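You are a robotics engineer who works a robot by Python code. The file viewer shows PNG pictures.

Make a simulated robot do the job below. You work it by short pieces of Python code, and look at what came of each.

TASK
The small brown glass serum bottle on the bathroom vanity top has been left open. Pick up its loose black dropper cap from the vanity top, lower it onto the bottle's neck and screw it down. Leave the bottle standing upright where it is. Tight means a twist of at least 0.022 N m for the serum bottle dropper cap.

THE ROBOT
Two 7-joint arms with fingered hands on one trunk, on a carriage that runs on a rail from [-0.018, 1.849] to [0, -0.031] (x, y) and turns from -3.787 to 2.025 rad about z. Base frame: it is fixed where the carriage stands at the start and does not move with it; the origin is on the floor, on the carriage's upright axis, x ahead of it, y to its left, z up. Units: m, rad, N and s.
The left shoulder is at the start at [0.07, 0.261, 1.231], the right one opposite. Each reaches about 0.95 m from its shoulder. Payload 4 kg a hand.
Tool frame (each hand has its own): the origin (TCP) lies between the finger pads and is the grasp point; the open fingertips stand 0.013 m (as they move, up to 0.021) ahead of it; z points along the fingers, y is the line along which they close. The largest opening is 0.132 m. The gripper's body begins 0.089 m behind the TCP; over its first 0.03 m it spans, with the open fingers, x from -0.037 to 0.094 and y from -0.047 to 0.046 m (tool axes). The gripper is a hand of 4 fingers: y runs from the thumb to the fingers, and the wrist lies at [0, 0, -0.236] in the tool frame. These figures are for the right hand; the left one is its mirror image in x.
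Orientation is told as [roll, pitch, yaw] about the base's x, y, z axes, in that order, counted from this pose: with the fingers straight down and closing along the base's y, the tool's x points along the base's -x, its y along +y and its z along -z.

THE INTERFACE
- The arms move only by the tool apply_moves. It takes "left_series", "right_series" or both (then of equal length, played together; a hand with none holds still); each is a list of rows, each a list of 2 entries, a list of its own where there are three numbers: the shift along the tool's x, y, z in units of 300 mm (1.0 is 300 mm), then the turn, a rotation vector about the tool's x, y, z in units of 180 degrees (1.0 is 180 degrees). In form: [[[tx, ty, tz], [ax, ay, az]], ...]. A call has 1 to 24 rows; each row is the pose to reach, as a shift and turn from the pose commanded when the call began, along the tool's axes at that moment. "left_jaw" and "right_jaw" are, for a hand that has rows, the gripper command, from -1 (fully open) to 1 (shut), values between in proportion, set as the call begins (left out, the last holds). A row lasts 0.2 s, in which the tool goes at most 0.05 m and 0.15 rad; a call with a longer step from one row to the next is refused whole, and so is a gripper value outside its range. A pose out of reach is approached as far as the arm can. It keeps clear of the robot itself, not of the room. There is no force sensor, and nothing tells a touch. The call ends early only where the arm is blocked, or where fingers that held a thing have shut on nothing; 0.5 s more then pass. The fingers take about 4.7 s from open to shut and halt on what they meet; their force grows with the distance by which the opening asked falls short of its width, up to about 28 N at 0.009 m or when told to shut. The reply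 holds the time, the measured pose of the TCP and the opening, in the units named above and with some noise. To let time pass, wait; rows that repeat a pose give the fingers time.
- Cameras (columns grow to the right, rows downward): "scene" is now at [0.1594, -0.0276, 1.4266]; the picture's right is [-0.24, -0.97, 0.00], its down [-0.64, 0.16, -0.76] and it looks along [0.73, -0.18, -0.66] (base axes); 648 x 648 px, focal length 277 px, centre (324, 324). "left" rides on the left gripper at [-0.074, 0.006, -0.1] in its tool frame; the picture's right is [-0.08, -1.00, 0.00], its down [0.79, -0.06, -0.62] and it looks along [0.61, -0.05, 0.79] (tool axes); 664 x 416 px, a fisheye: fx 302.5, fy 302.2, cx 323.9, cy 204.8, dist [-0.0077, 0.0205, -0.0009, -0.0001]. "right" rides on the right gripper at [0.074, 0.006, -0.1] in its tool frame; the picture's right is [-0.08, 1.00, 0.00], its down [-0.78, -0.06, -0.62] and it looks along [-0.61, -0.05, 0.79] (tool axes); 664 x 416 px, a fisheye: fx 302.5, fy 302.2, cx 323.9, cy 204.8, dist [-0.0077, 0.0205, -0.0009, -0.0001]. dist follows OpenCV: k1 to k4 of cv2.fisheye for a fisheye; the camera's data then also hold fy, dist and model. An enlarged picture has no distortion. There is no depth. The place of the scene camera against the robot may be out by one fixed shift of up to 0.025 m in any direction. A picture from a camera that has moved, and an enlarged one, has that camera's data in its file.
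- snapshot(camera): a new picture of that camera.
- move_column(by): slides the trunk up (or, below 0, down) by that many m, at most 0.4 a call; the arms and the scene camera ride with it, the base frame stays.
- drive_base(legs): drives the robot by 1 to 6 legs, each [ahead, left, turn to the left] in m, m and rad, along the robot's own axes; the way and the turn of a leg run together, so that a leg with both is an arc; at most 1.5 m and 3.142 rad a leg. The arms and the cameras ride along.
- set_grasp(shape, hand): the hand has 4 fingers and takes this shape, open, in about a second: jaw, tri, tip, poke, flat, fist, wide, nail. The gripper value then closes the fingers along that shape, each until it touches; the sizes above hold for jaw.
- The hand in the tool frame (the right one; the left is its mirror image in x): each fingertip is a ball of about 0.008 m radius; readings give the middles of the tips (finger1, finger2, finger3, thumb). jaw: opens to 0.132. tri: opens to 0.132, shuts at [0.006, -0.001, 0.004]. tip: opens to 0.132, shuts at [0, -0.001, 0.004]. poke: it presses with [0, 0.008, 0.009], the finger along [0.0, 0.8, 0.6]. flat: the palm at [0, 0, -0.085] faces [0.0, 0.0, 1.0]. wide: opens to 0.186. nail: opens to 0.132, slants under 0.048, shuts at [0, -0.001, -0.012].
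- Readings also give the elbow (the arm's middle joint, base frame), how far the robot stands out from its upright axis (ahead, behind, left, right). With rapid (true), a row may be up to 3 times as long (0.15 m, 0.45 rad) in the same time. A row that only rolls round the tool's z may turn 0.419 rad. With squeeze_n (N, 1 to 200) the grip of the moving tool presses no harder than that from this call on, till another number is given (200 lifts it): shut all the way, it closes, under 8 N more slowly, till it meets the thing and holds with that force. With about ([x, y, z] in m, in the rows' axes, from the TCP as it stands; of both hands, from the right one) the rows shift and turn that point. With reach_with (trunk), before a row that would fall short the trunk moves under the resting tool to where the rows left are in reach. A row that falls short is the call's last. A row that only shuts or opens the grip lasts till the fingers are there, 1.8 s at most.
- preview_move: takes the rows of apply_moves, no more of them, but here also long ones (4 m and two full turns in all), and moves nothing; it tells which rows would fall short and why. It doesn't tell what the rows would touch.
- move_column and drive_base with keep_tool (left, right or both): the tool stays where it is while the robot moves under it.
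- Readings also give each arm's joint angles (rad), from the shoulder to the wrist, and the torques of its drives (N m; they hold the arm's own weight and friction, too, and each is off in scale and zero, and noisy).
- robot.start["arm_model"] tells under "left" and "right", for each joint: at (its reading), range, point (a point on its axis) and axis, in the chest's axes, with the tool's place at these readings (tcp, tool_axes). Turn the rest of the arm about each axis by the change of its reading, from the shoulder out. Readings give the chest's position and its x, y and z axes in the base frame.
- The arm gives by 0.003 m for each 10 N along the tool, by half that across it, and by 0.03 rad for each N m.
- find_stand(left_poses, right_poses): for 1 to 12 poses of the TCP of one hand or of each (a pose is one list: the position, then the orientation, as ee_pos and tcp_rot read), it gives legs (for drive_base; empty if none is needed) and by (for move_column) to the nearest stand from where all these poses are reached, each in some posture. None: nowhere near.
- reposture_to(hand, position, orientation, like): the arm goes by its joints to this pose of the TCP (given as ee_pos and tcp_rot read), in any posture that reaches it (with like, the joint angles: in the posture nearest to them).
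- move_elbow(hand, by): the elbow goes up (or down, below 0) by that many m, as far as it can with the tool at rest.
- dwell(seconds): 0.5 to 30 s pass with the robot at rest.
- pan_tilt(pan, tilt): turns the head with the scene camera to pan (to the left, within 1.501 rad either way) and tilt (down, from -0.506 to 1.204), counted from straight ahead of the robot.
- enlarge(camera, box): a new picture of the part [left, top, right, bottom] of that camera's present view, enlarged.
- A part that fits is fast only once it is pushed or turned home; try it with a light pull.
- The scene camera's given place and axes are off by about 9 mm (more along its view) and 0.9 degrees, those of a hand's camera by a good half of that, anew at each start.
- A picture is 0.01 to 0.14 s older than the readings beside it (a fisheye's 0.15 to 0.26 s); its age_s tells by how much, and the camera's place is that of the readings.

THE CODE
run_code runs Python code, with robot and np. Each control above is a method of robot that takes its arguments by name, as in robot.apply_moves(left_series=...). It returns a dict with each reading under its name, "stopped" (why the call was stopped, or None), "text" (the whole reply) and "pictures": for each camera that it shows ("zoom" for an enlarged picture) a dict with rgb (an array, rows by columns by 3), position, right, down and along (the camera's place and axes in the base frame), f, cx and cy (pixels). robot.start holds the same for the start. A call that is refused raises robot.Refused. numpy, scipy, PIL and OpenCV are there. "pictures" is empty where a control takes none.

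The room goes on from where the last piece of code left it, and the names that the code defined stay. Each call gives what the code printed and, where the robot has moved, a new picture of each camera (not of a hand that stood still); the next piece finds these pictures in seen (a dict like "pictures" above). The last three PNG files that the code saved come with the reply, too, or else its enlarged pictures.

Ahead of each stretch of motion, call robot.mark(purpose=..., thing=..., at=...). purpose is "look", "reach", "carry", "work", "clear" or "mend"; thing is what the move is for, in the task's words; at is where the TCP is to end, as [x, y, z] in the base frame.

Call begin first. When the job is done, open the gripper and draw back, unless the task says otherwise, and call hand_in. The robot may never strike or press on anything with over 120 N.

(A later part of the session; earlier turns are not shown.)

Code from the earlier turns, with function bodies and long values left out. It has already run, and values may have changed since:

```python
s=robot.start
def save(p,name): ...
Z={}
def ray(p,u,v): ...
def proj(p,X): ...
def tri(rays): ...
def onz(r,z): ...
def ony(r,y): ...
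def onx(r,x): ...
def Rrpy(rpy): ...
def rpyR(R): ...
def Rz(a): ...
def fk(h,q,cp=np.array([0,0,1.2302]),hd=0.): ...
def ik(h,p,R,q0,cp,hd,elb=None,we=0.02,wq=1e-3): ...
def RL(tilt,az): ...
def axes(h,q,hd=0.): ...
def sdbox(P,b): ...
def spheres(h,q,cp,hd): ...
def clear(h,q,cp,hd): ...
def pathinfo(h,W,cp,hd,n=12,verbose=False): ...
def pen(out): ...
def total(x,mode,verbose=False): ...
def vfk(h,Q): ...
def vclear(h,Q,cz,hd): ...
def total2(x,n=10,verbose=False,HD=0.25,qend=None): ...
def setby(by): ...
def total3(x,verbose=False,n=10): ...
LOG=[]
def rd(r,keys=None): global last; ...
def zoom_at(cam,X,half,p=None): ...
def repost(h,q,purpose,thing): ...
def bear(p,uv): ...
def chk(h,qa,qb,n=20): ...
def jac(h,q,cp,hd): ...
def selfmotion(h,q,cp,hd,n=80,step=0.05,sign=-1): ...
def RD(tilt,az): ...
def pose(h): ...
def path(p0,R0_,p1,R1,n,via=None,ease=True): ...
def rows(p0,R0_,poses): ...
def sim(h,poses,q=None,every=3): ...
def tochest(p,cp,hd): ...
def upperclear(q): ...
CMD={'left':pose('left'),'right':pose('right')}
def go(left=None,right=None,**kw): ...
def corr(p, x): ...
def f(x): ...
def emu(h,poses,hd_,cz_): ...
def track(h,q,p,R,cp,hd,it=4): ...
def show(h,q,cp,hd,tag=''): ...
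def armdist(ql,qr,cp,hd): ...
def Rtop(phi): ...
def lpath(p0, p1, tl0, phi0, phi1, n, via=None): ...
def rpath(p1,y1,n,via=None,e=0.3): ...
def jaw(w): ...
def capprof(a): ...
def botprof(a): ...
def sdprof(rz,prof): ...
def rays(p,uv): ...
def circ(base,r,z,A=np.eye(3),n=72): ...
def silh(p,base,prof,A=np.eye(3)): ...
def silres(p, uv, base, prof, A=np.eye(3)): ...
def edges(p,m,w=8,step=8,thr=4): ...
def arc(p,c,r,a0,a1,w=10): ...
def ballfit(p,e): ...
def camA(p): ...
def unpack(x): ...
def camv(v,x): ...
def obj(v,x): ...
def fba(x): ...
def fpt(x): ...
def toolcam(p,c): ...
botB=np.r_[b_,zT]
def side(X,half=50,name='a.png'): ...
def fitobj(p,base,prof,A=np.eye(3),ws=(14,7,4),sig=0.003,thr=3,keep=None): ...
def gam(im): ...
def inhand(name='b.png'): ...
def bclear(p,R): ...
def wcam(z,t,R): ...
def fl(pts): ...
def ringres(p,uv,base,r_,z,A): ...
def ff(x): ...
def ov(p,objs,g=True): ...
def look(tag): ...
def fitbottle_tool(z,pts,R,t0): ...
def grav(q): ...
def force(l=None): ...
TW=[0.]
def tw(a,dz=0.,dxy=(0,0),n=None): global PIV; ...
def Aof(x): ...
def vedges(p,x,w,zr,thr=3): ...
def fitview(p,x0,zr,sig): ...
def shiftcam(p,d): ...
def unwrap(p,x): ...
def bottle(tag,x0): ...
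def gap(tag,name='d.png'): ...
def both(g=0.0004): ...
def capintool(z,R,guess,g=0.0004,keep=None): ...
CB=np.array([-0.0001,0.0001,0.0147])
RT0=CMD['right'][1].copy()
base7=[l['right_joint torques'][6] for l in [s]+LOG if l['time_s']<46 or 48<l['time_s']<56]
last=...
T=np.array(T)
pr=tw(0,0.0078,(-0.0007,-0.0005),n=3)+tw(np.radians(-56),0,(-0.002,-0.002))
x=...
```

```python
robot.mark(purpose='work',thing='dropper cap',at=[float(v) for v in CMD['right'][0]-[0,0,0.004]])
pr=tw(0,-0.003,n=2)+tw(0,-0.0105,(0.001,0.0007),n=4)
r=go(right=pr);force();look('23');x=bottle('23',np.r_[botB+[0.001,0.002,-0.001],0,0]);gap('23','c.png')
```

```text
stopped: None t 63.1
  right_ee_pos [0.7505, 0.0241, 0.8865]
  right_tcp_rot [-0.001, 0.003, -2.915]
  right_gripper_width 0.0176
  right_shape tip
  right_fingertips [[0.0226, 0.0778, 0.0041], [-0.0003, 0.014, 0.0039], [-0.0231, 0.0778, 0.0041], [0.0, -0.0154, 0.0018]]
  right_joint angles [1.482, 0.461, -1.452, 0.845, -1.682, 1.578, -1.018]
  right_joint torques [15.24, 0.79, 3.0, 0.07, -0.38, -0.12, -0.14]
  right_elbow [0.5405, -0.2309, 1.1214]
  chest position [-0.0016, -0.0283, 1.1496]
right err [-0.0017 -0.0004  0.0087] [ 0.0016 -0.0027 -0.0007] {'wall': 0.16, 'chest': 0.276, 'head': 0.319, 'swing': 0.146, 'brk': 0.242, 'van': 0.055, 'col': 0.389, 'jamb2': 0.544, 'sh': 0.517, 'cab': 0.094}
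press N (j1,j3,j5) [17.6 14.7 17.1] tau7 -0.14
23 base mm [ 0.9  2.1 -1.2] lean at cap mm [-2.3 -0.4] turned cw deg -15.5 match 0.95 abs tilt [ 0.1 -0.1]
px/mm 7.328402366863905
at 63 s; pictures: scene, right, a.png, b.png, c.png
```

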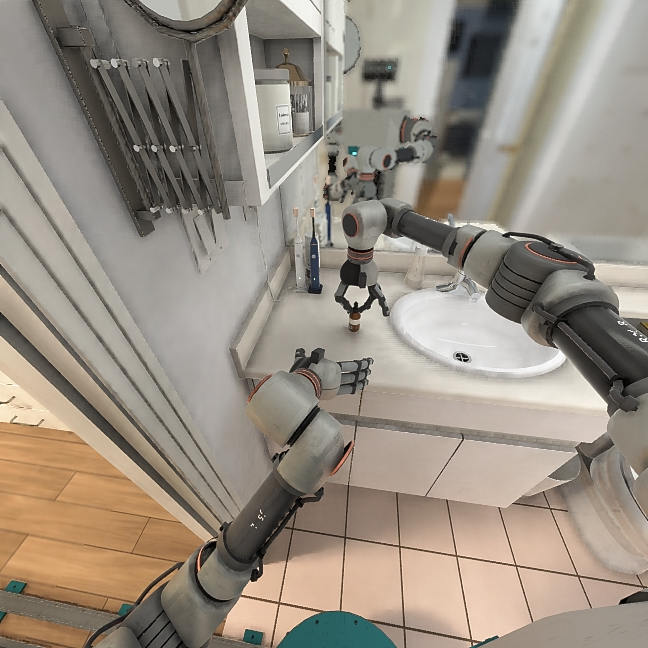

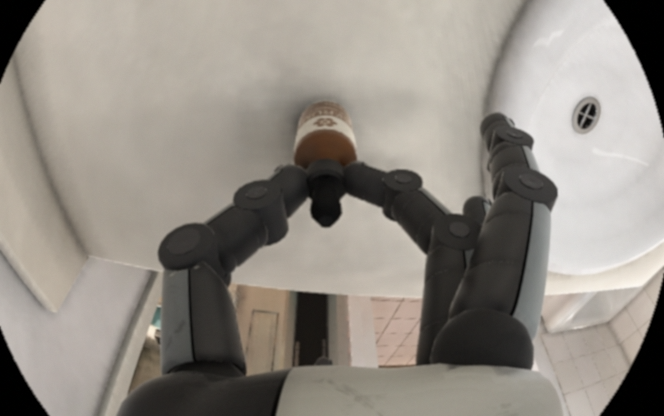

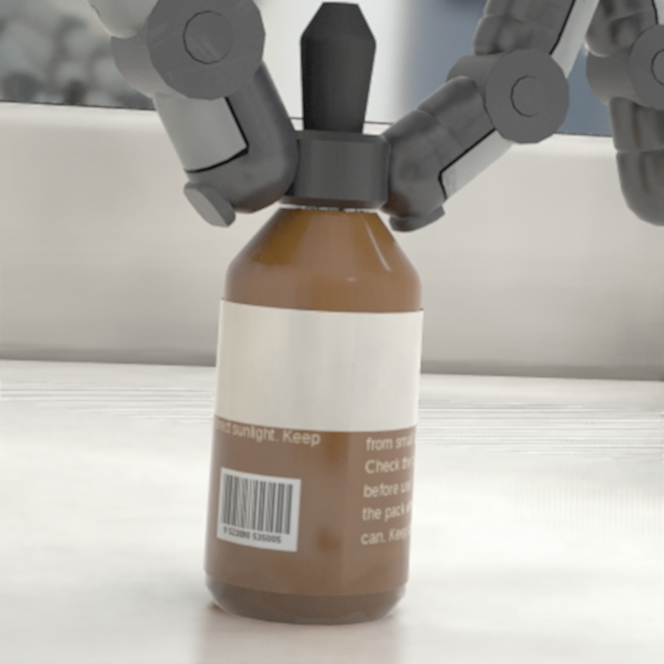

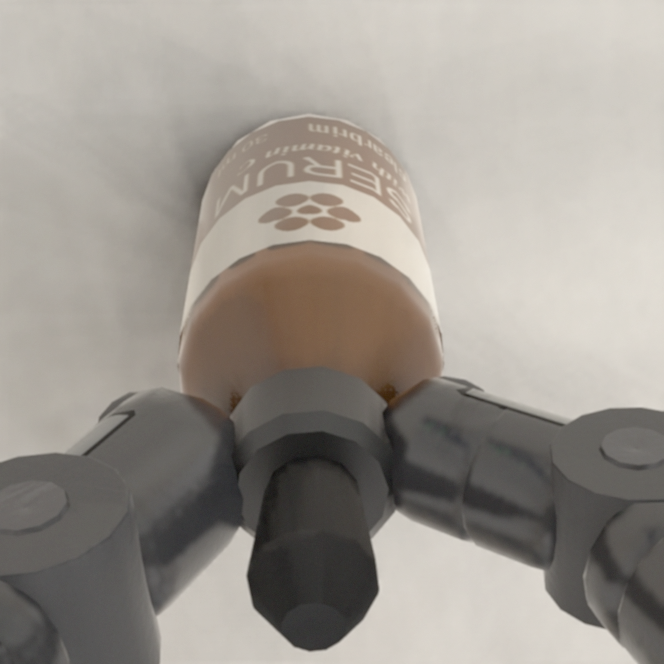

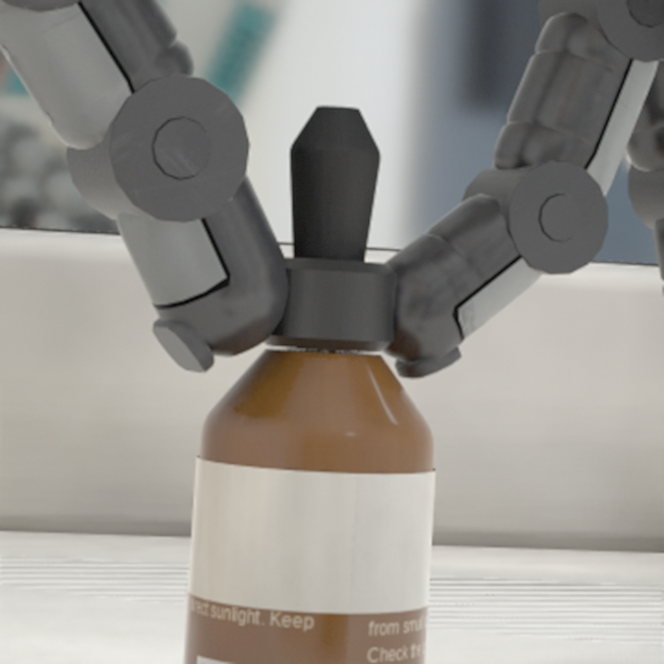

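```python
r=go(right=tw(np.radians(23),0,n=3));force();T=[last['right_joint torques']]
for i in range(3):
    l=robot.dwell(seconds=0.5);T.append(l['right_joint torques']);LOG.append(l);last=l
print(np.array(T));force();look('24');x=bottle('24',x);gap('24','c.png')
```

```text
stopped: None t 64.2
  right_ee_pos [0.7506, 0.0252, 0.8869]
  right_tcp_rot [-0.006, 0.003, 2.967]
  right_gripper_width 0.0176
  right_shape tip
  right_fingertips [[0.0226, 0.0778, 0.0041], [-0.0003, 0.014, 0.0039], [-0.0231, 0.0778, 0.0041], [0.0, -0.0154, 0.0018]]
  right_joint angles [1.48, 0.463, -1.443, 0.845, -1.688, 1.576, -0.618]
  right_joint torques [15.48, 1.04, 3.5, 0.67, -0.2, 0.08, 0.06]
  right_elbow [0.5412, -0.2334, 1.1213]
  chest position [-0.0014, -0.0283, 1.1494]
right err [-0.0017  0.0007  0.0091] [ 0.0054 -0.004  -0.0004] {'wall': 0.159, 'chest': 0.277, 'head': 0.32, 'swing': 0.146, 'brk': 0.243, 'van': 0.055, 'col': 0.389, 'jamb2': 0.544, 'sh': 0.517, 'cab': 0.095}
press N (j1,j3,j5) [17.2 12.9 14.4] tau7 0.06
[[15.48  1.04  3.5   0.67 -0.2   0.08  0.06]
 [15.87  0.49  3.17  0.24 -0.27  0.11  0.03]
 [15.83  0.84  3.38  0.12 -0.27  0.12 -0.04]
 [16.02  1.02  3.45  0.64 -0.25  0.12  0.03]]
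press N (j1,j3,j5) [16.4 13.1 15.1] tau7 0.03
24 base mm [ 2.6  2.3 -1.6] lean at cap mm [-2.5 -0.3] turned cw deg 6.25 match 0.96 abs tilt [ 0.  -0.3]
px/mm 7.328402366863905
at 66 s; pictures: scene, right, a.png, b.png, c.png
```

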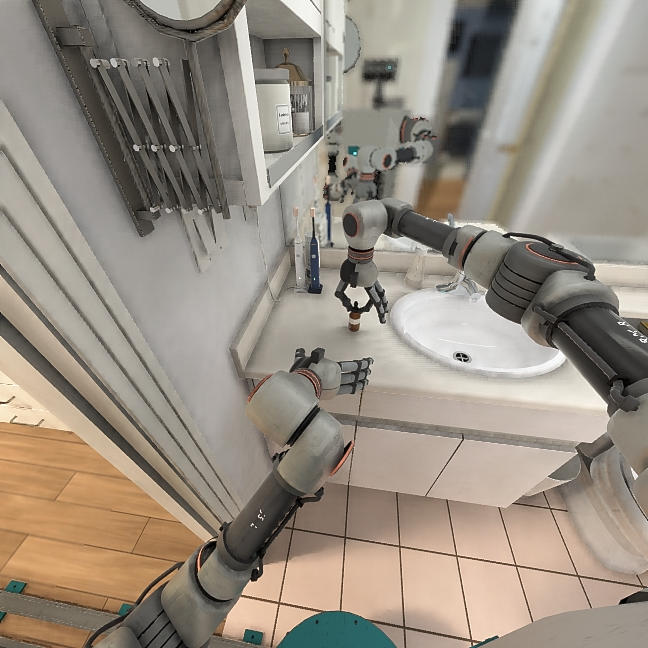

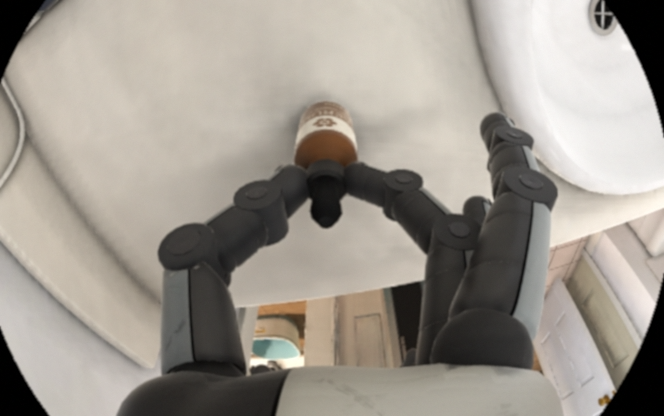

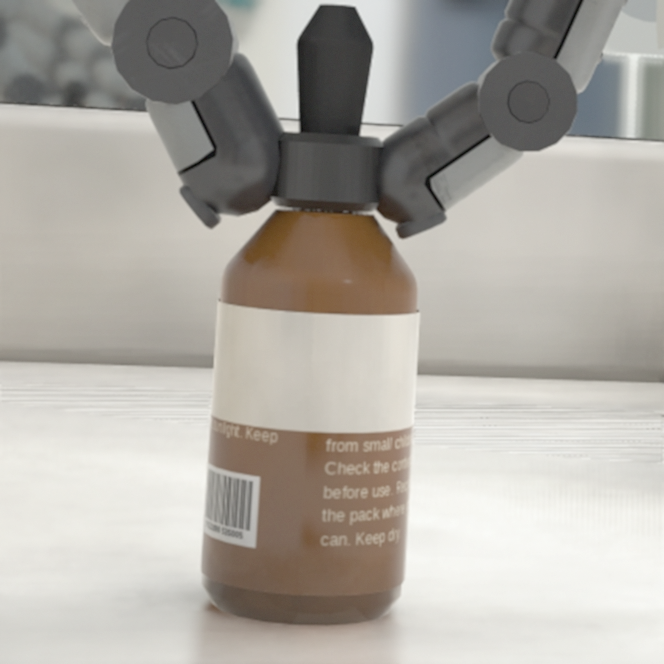

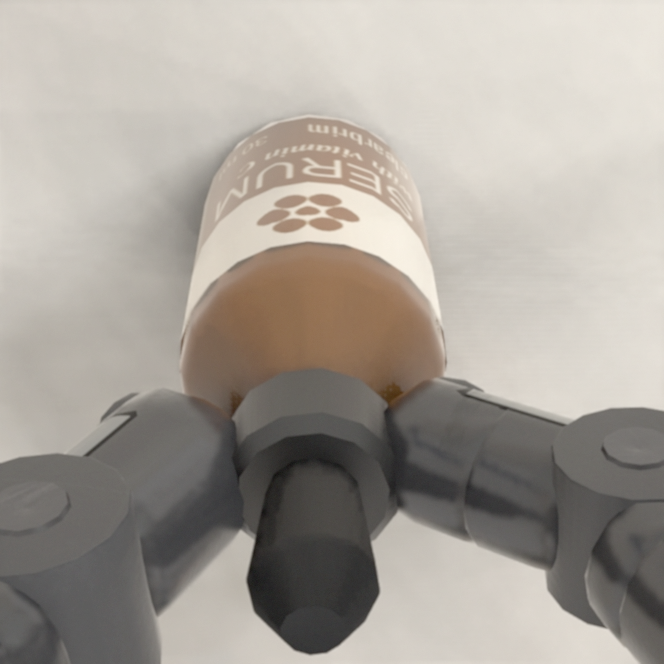

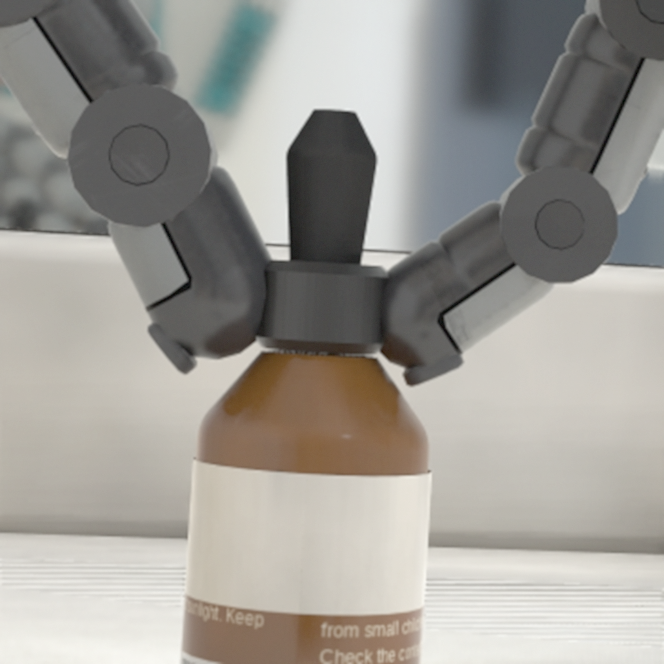

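```python
r=go(right=tw(0,0.011,(-0.001,-0.0005),n=3))
a=tw(0,0,n=2)+tw(0,0.0046,n=2)
r=go(right=a,right_jaw=jaw(0.027));look('25');gap('25','c.png')
cb,im=capintool(Z['rb25'],Rrpy(last['right_tcp_rot']),[0.0,0.0003,0.0185]);print(cb)
```

```text
stopped: None t 66.6
  right_ee_pos [0.7493, 0.0227, 0.8895]
  right_tcp_rot [-0.001, 0.0, 2.966]
  right_gripper_width 0.0169
  right_shape tip
  right_fingertips [[0.0226, 0.0778, 0.0041], [-0.0003, 0.014, 0.0039], [-0.0231, 0.0778, 0.0041], [0.0002, -0.0156, 0.0018]]
  right_joint angles [1.484, 0.471, -1.443, 0.86, -1.686, 1.587, -0.607]
  right_joint torques [27.27, 1.09, 8.18, 1.06, 0.88, 0.06, -0.01]
  right_elbow [0.5365, -0.2344, 1.1224]
  chest position [0.0009, -0.0272, 1.1503]
right err [-0.002  -0.0013  0.0007] [ 0.001  -0.0002 -0.0015] {'wall': 0.16, 'chest': 0.278, 'head': 0.321, 'swing': 0.142, 'brk': 0.241, 'van': 0.06, 'col': 0.39, 'jamb2': 0.544, 'sh': 0.515, 'cab': 0.093}
stopped: None t 68.7
  right_ee_pos [0.7498, 0.0247, 0.8941]
  right_tcp_rot [-0.001, -0.002, 2.966]
  right_gripper_width 0.0266
  right_shape tip
  right_fingertips [[0.0231, 0.0978, -0.0083], [-0.0003, 0.0215, 0.0061], [-0.0237, 0.0984, -0.0078], [-0.0001, -0.0231, 0.0042]]
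  right_joint angles [1.491, 0.468, -1.442, 0.855, -1.684, 1.592, -0.609]
  right_joint torques [27.23, 0.1, 8.15, 1.49, 0.67, 0.15, -0.08]
  right_elbow [0.541, -0.2338, 1.1264]
  chest position [0.0008, -0.027, 1.1505]
right err [-0.0015  0.0007  0.0007] [ 0.0013  0.0018 -0.0015] {'wall': 0.159, 'chest': 0.277, 'head': 0.32, 'swing': 0.138, 'brk': 0.24, 'van': 0.064, 'col': 0.39, 'jamb2': 0.544, 'sh': 0.515, 'cab': 0.089}
px/mm 7.328402366863905
[-0.0005 -0.0009  0.0175]
at 69 s; pictures: scene, right, a.png, b.png, c.png
```

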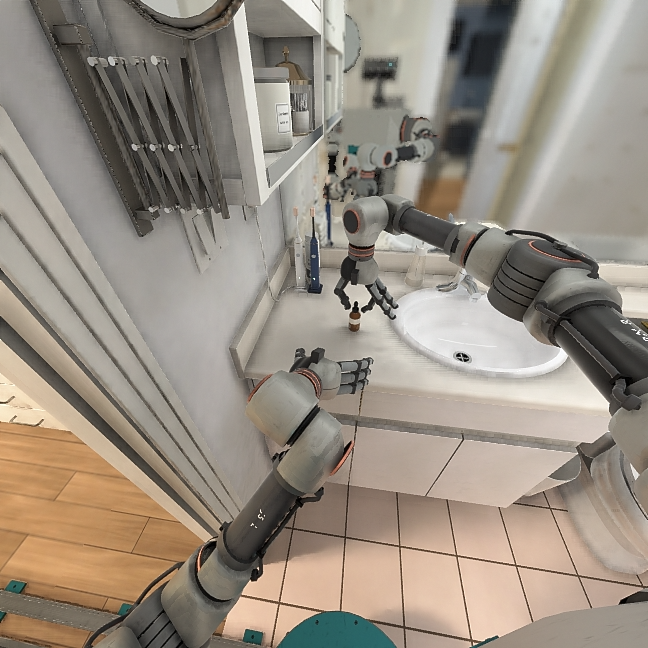

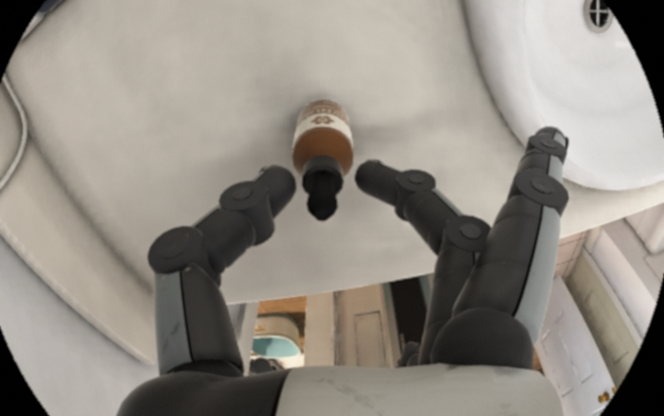

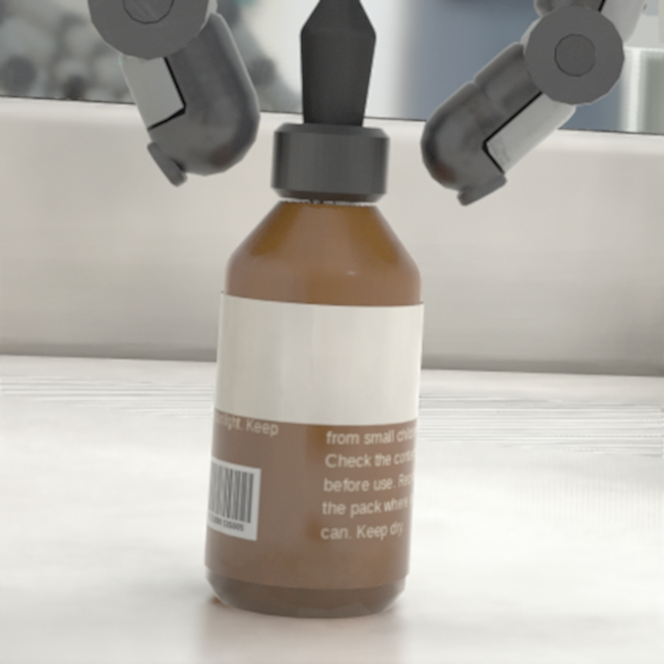

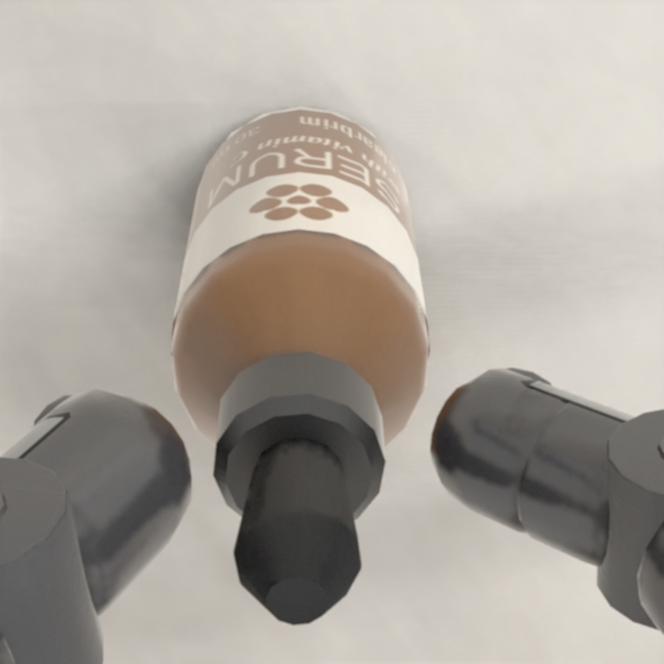

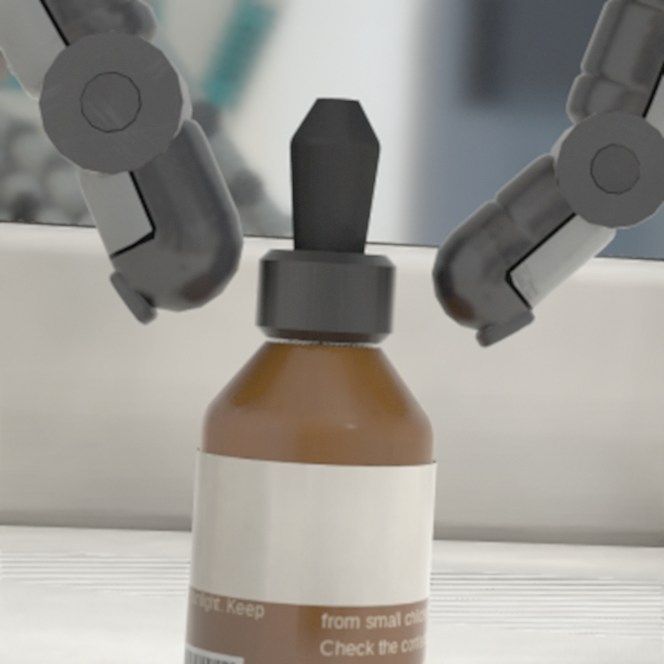

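```python
p0,Rr=CMD['right'];pg=p0+Rr@[-0.0006,-0.0013,-0.0008]
r=go(right=[(pg,Rr)]*2,right_jaw=1.0,squeeze_n=6)
CB=np.array([0.0,0.0001,0.0183]);RT0=Rr.copy();TW[0]=0;PIV=pg+RT0@CB
r=go(right=tw(0,0,n=1)+tw(0,-0.009,(0.0009,0.0002),n=5),right_jaw=1.0,squeeze_n=18)
force();look('26');x=bottle('26',x);gap('26','c.png')
```

```text
stopped: None t 69.7
  right_ee_pos [0.7501, 0.0247, 0.8941]
  right_tcp_rot [-0.001, -0.002, 2.966]
  right_gripper_width 0.0162
  right_shape tip
  right_fingertips [[0.0241, 0.0989, -0.0083], [0.0004, 0.0158, 0.0059], [-0.023, 0.0985, -0.0093], [0.0005, -0.0156, 0.0034]]
  right_joint angles [1.492, 0.464, -1.442, 0.853, -1.684, 1.593, -0.609]
  right_joint torques [26.54, 1.02, 7.67, 0.84, 0.71, 0.09, -0.04]
  right_elbow [0.5416, -0.2334, 1.1262]
  chest position [0.0008, -0.027, 1.1505]
right err [-0.0008 -0.0007 -0.0001] [ 0.0013  0.0018 -0.0015] {'wall': 0.157, 'chest': 0.277, 'head': 0.319, 'swing': 0.136, 'brk': 0.238, 'van': 0.065, 'col': 0.389, 'jamb2': 0.544, 'sh': 0.516, 'cab': 0.087}
stopped: None t 71.3
  right_ee_pos [0.749, 0.0252, 0.8933]
  right_tcp_rot [-0.006, 0.002, 2.962]
  right_gripper_width 0.0156
  right_shape tip
  right_fingertips [[0.0228, 0.0811, 0.0031], [0.0009, 0.0155, 0.0037], [-0.0229, 0.081, 0.0028], [0.0008, -0.0152, 0.0029]]
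  right_joint angles [1.487, 0.463, -1.442, 0.846, -1.684, 1.587, -0.613]
  right_joint torques [17.46, 0.14, 4.08, 0.7, -0.22, 0.0, -0.04]
  right_elbow [0.5385, -0.2307, 1.1281]
  chest position [-0.002, -0.0286, 1.1501]
right err [-0.0028 -0.0004  0.0081] [ 0.0056 -0.003  -0.0054] {'wall': 0.159, 'chest': 0.277, 'head': 0.319, 'swing': 0.141, 'brk': 0.242, 'van': 0.061, 'col': 0.389, 'jamb2': 0.544, 'sh': 0.517, 'cab': 0.092}
press N (j1,j3,j5) [14.1 11.  14.6] tau7 -0.04
26 base mm [ 1.1  2.  -1.1] lean at cap mm [-0.5 -0.2] turned cw deg 8.5 match 0.97 abs tilt [-0.1  1.4]
px/mm 7.328402366863905
at 71 s; pictures: scene, right, a.png, b.png, c.png
```

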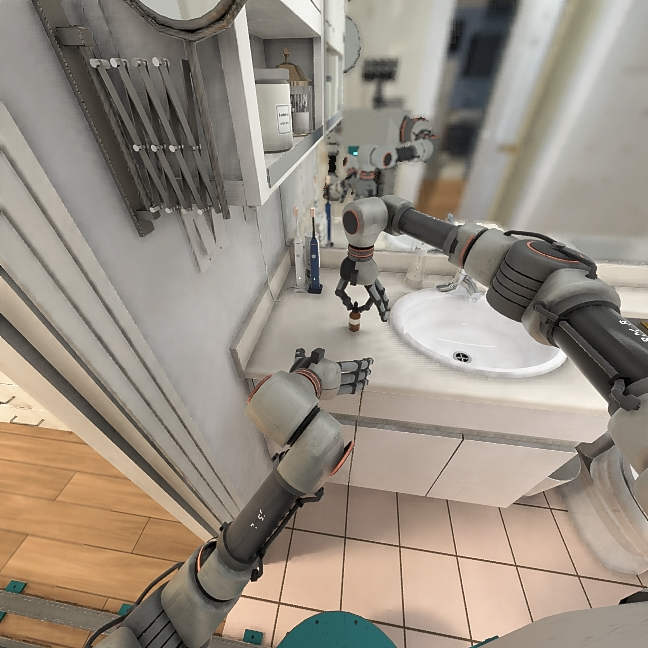

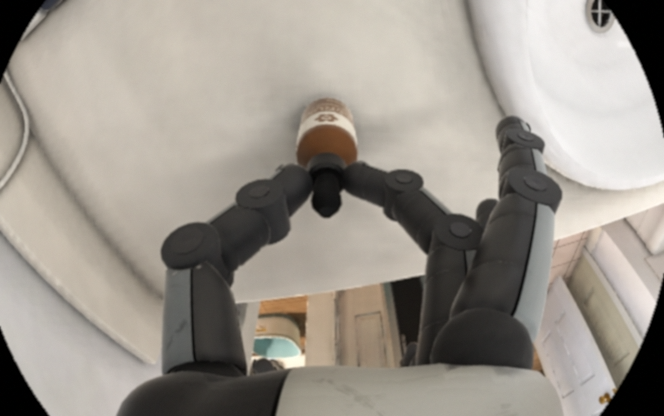

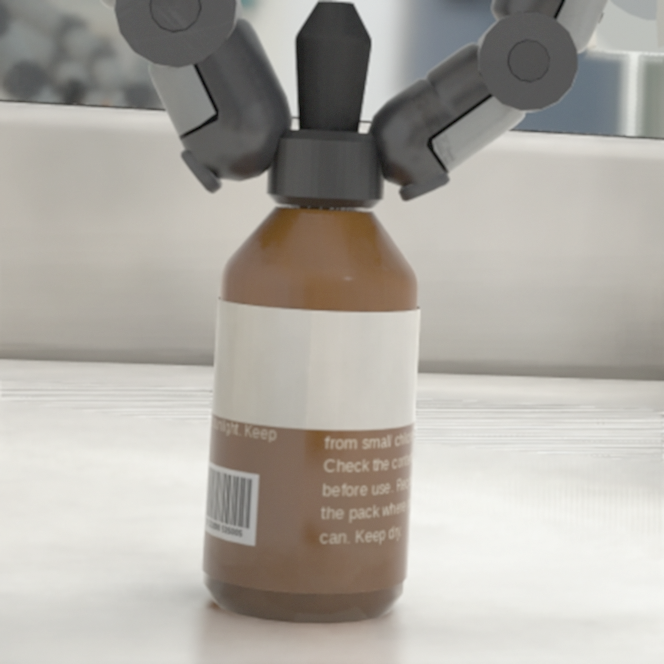

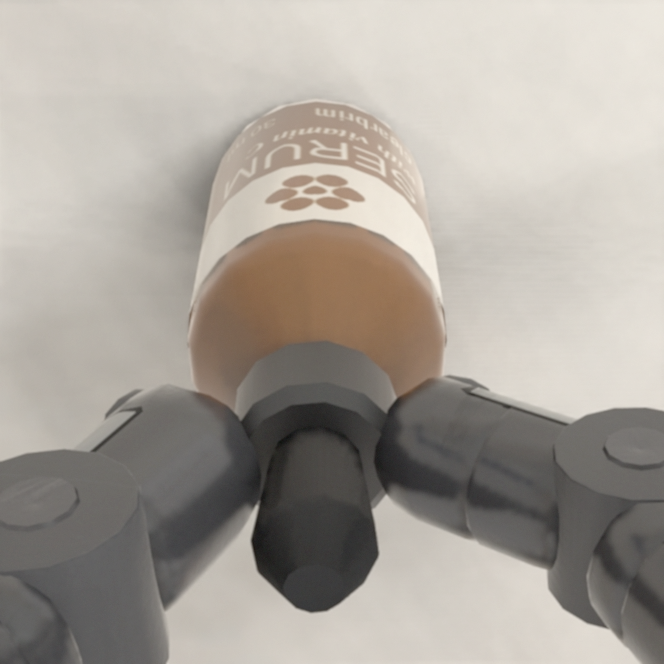

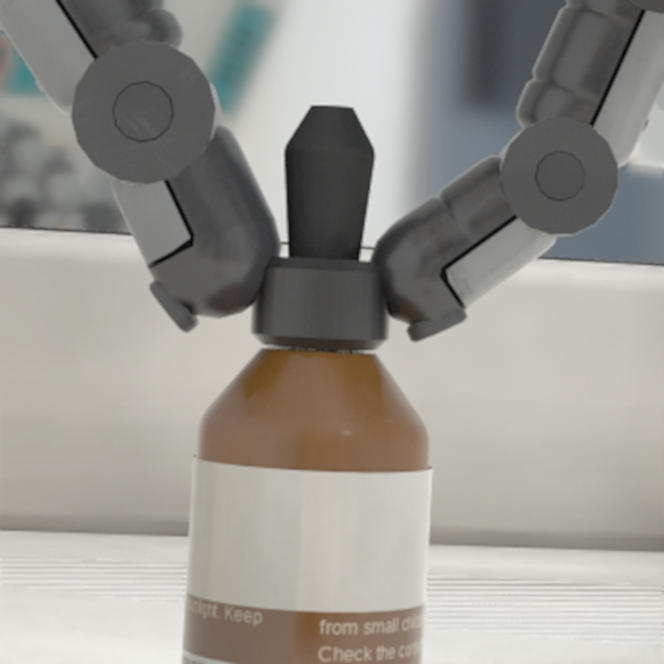

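```python
r=go(right=tw(np.radians(13),0,n=2)+tw(0,0,n=1));force()
look('27');x=bottle('27',x);gap('27','c.png')
```

```text
stopped: None t 72.0
  right_ee_pos [0.7492, 0.0257, 0.8931]
  right_tcp_rot [-0.007, -0.002, 2.743]
  right_gripper_width 0.0157
  right_shape tip
  right_fingertips [[0.0232, 0.0803, 0.0024], [0.0009, 0.0155, 0.0037], [-0.0231, 0.0803, 0.0023], [0.0008, -0.0152, 0.0029]]
  right_joint angles [1.485, 0.459, -1.436, 0.84, -1.686, 1.588, -0.396]
  right_joint torques [16.48, 0.33, 4.13, 0.11, -0.17, 0.2, 0.11]
  right_elbow [0.5413, -0.2304, 1.1238]
  chest position [-0.002, -0.0286, 1.15]
right err [-0.0026  0.0001  0.0079] [ 0.0072 -0.0009  0.0024] {'wall': 0.162, 'chest': 0.276, 'head': 0.319, 'swing': 0.141, 'brk': 0.242, 'van': 0.061, 'col': 0.388, 'jamb2': 0.544, 'sh': 0.518, 'cab': 0.091}
press N (j1,j3,j5) [15.7 10.8 13.7] tau7 0.11
27 base mm [ 1.6  2.3 -1.2] lean at cap mm [-2.2 -0.3] turned cw deg 13.75 match 0.97 abs tilt [-0. -0.]
px/mm 7.328402366863905
at 72 s; pictures: scene, right, a.png, b.png, c.png
```

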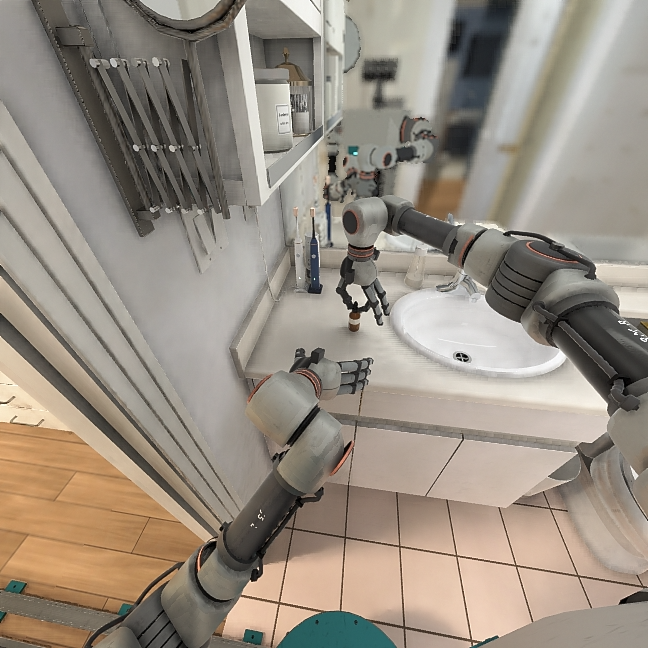

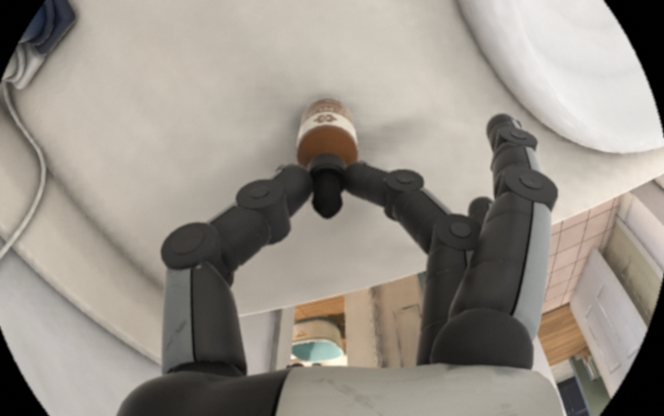

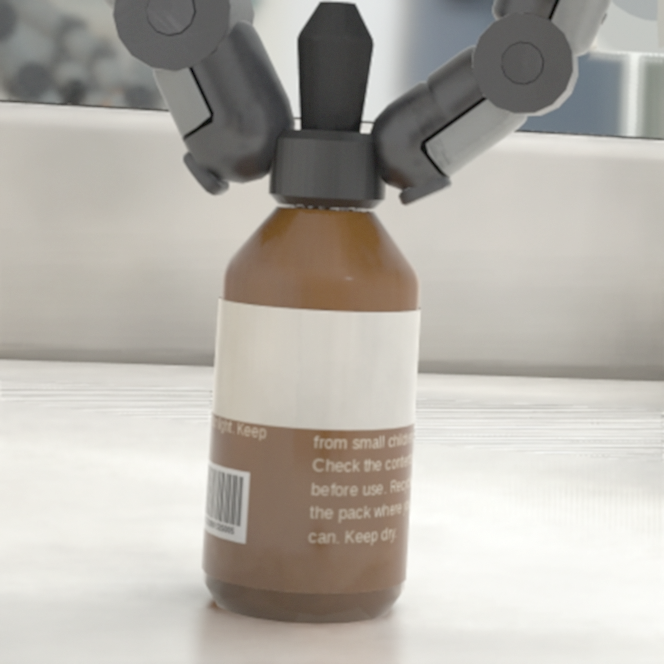

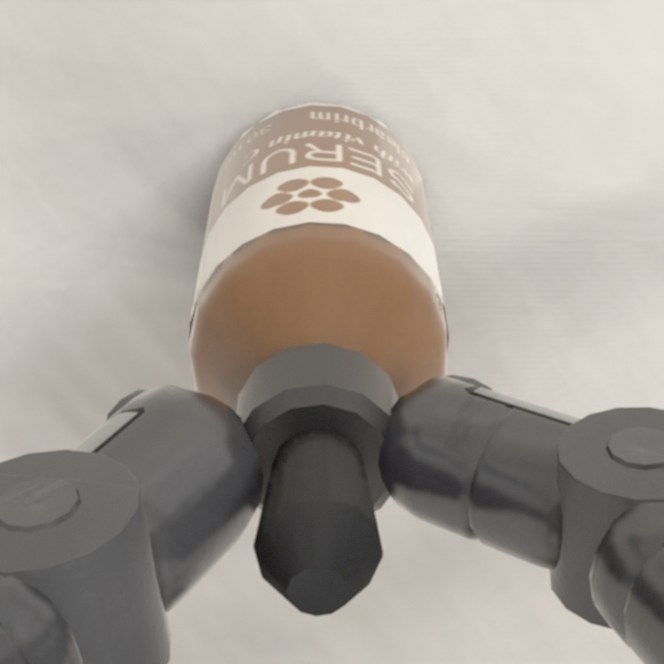

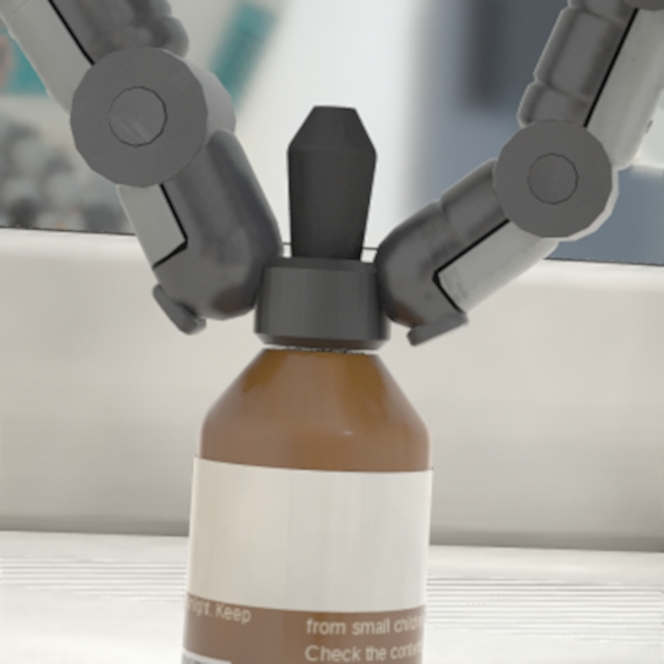

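```python
pe=np.array([0.69,-0.06,1.0])
robot.mark(purpose='clear',thing='dropper cap',at=[float(v) for v in pe])
r=go(right=tw(0,0.0078,(-0.0007,0),n=2))
p0,Rr=CMD['right']
pr=[(p0,Rr)]*2+path(p0,Rr,pe,Rr,9,via=p0+[0,0,0.10])
print(np.array([a for a,b in pr]))
r=go(right=pr,right_jaw=-1.0);look('28');x=bottle('28',x);gap('28','b.png')
```

```text
stopped: None t 72.8
  right_ee_pos [0.7504, 0.0249, 0.8956]
  right_tcp_rot [-0.003, -0.007, 2.743]
  right_gripper_width 0.0151
  right_shape tip
  right_fingertips [[0.0232, 0.0803, 0.0024], [0.0009, 0.0155, 0.0037], [-0.0231, 0.0803, 0.0023], [0.0008, -0.0152, 0.0029]]
  right_joint angles [1.489, 0.463, -1.436, 0.846, -1.684, 1.597, -0.389]
  right_joint torques [25.25, 1.16, 7.35, 1.36, 0.6, 0.22, -0.03]
  right_elbow [0.5384, -0.2325, 1.1244]
  chest position [0.0009, -0.0279, 1.1495]
right err [-0.0007 -0.0007  0.0026] [0.0055 0.0053 0.0024] {'wall': 0.163, 'chest': 0.277, 'head': 0.319, 'swing': 0.139, 'brk': 0.241, 'van': 0.064, 'col': 0.389, 'jamb2': 0.544, 'sh': 0.517, 'cab': 0.09}
[[ 0.7511  0.0256  0.893 ]
 [ 0.7511  0.0256  0.893 ]
 [ 0.7507  0.025   0.9085]
 [ 0.7491  0.0227  0.9266]
 [ 0.7455  0.0177  0.9451]
 [ 0.7397  0.0095  0.9622]
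 [ 0.7315 -0.0019  0.9764]
 [ 0.7215 -0.0159  0.9872]
 [ 0.7104 -0.0314  0.9943]
 [ 0.6994 -0.0468  0.9983]
 [ 0.69   -0.06    1.    ]]
stopped: None t 77.3
  right_ee_pos [0.6881, -0.0608, 0.9999]
  right_tcp_rot [-0.003, -0.007, 2.741]
  right_gripper_width 0.1309
  right_shape tip
  right_fingertips [[0.0227, 0.1015, -0.013], [-0.0006, 0.0743, 0.0053], [-0.0233, 0.102, -0.013], [0.0001, -0.0767, 0.0024]]
  right_joint angles [1.607, 0.761, -1.381, 1.306, -1.597, 1.785, -0.222]
  right_joint torques [22.56, -0.32, 9.25, 0.54, 0.73, 0.12, -0.08]
  right_elbow [0.5259, -0.342, 1.1649]
  chest position [0.0012, -0.0281, 1.1497]
right err [-0.0019 -0.0008 -0.0001] [0.0055 0.0053 0.0004] {'wall': 0.249, 'chest': 0.313, 'head': 0.359, 'swing': 0.113, 'brk': 0.239, 'van': 0.169, 'col': 0.427, 'jamb2': 0.54, 'sh': 0.421, 'cab': 0.15}
28 base mm [ 0.6  2.7 -0.3] lean at cap mm [-2.2 -0.3] turned cw deg 19.75 match 0.97 abs tilt [-0. -0.]
px/mm 7.328402366863905
at 77 s; pictures: scene, right, a.png, c.png, b.png
```

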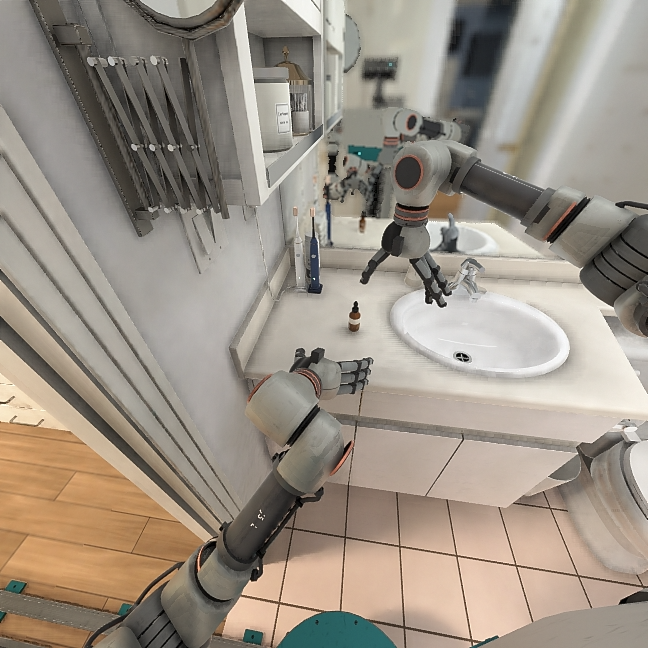

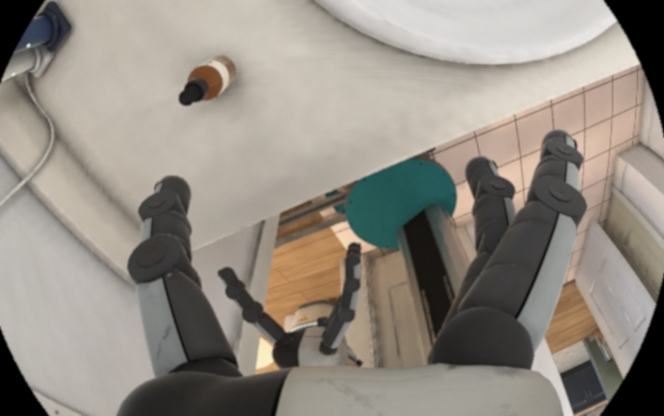

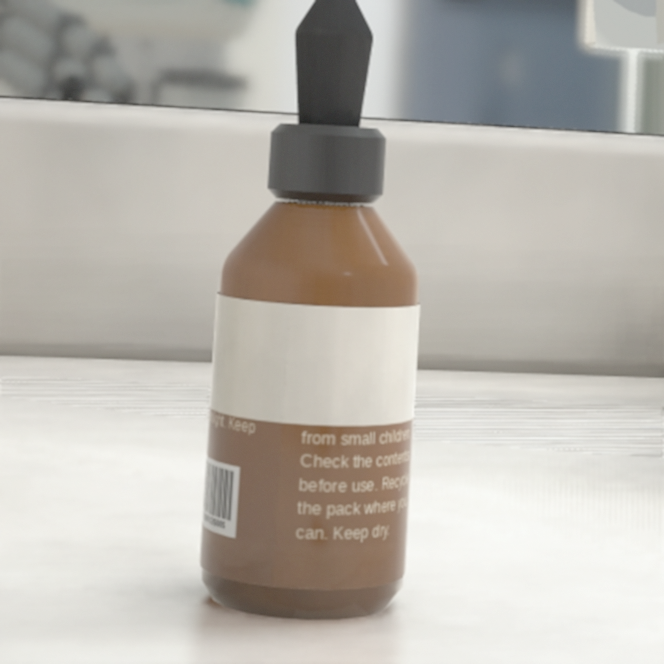

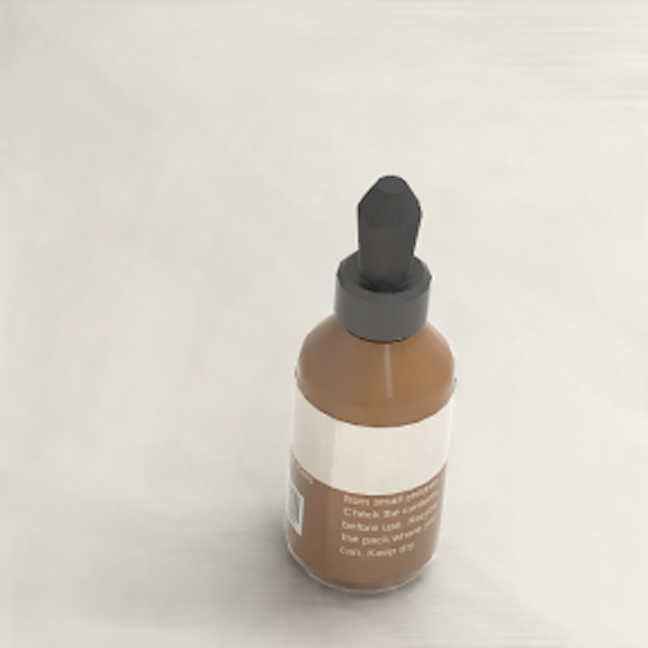

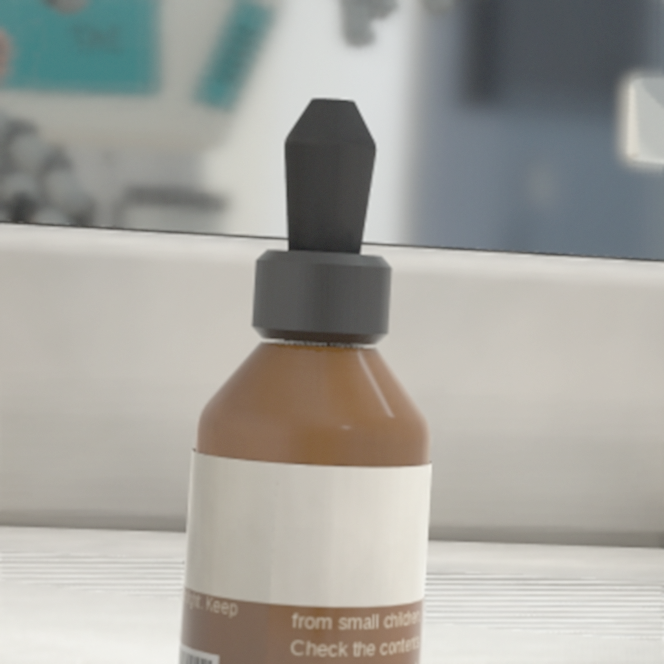

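Request:
hand_in()

```text
Handed in.
```

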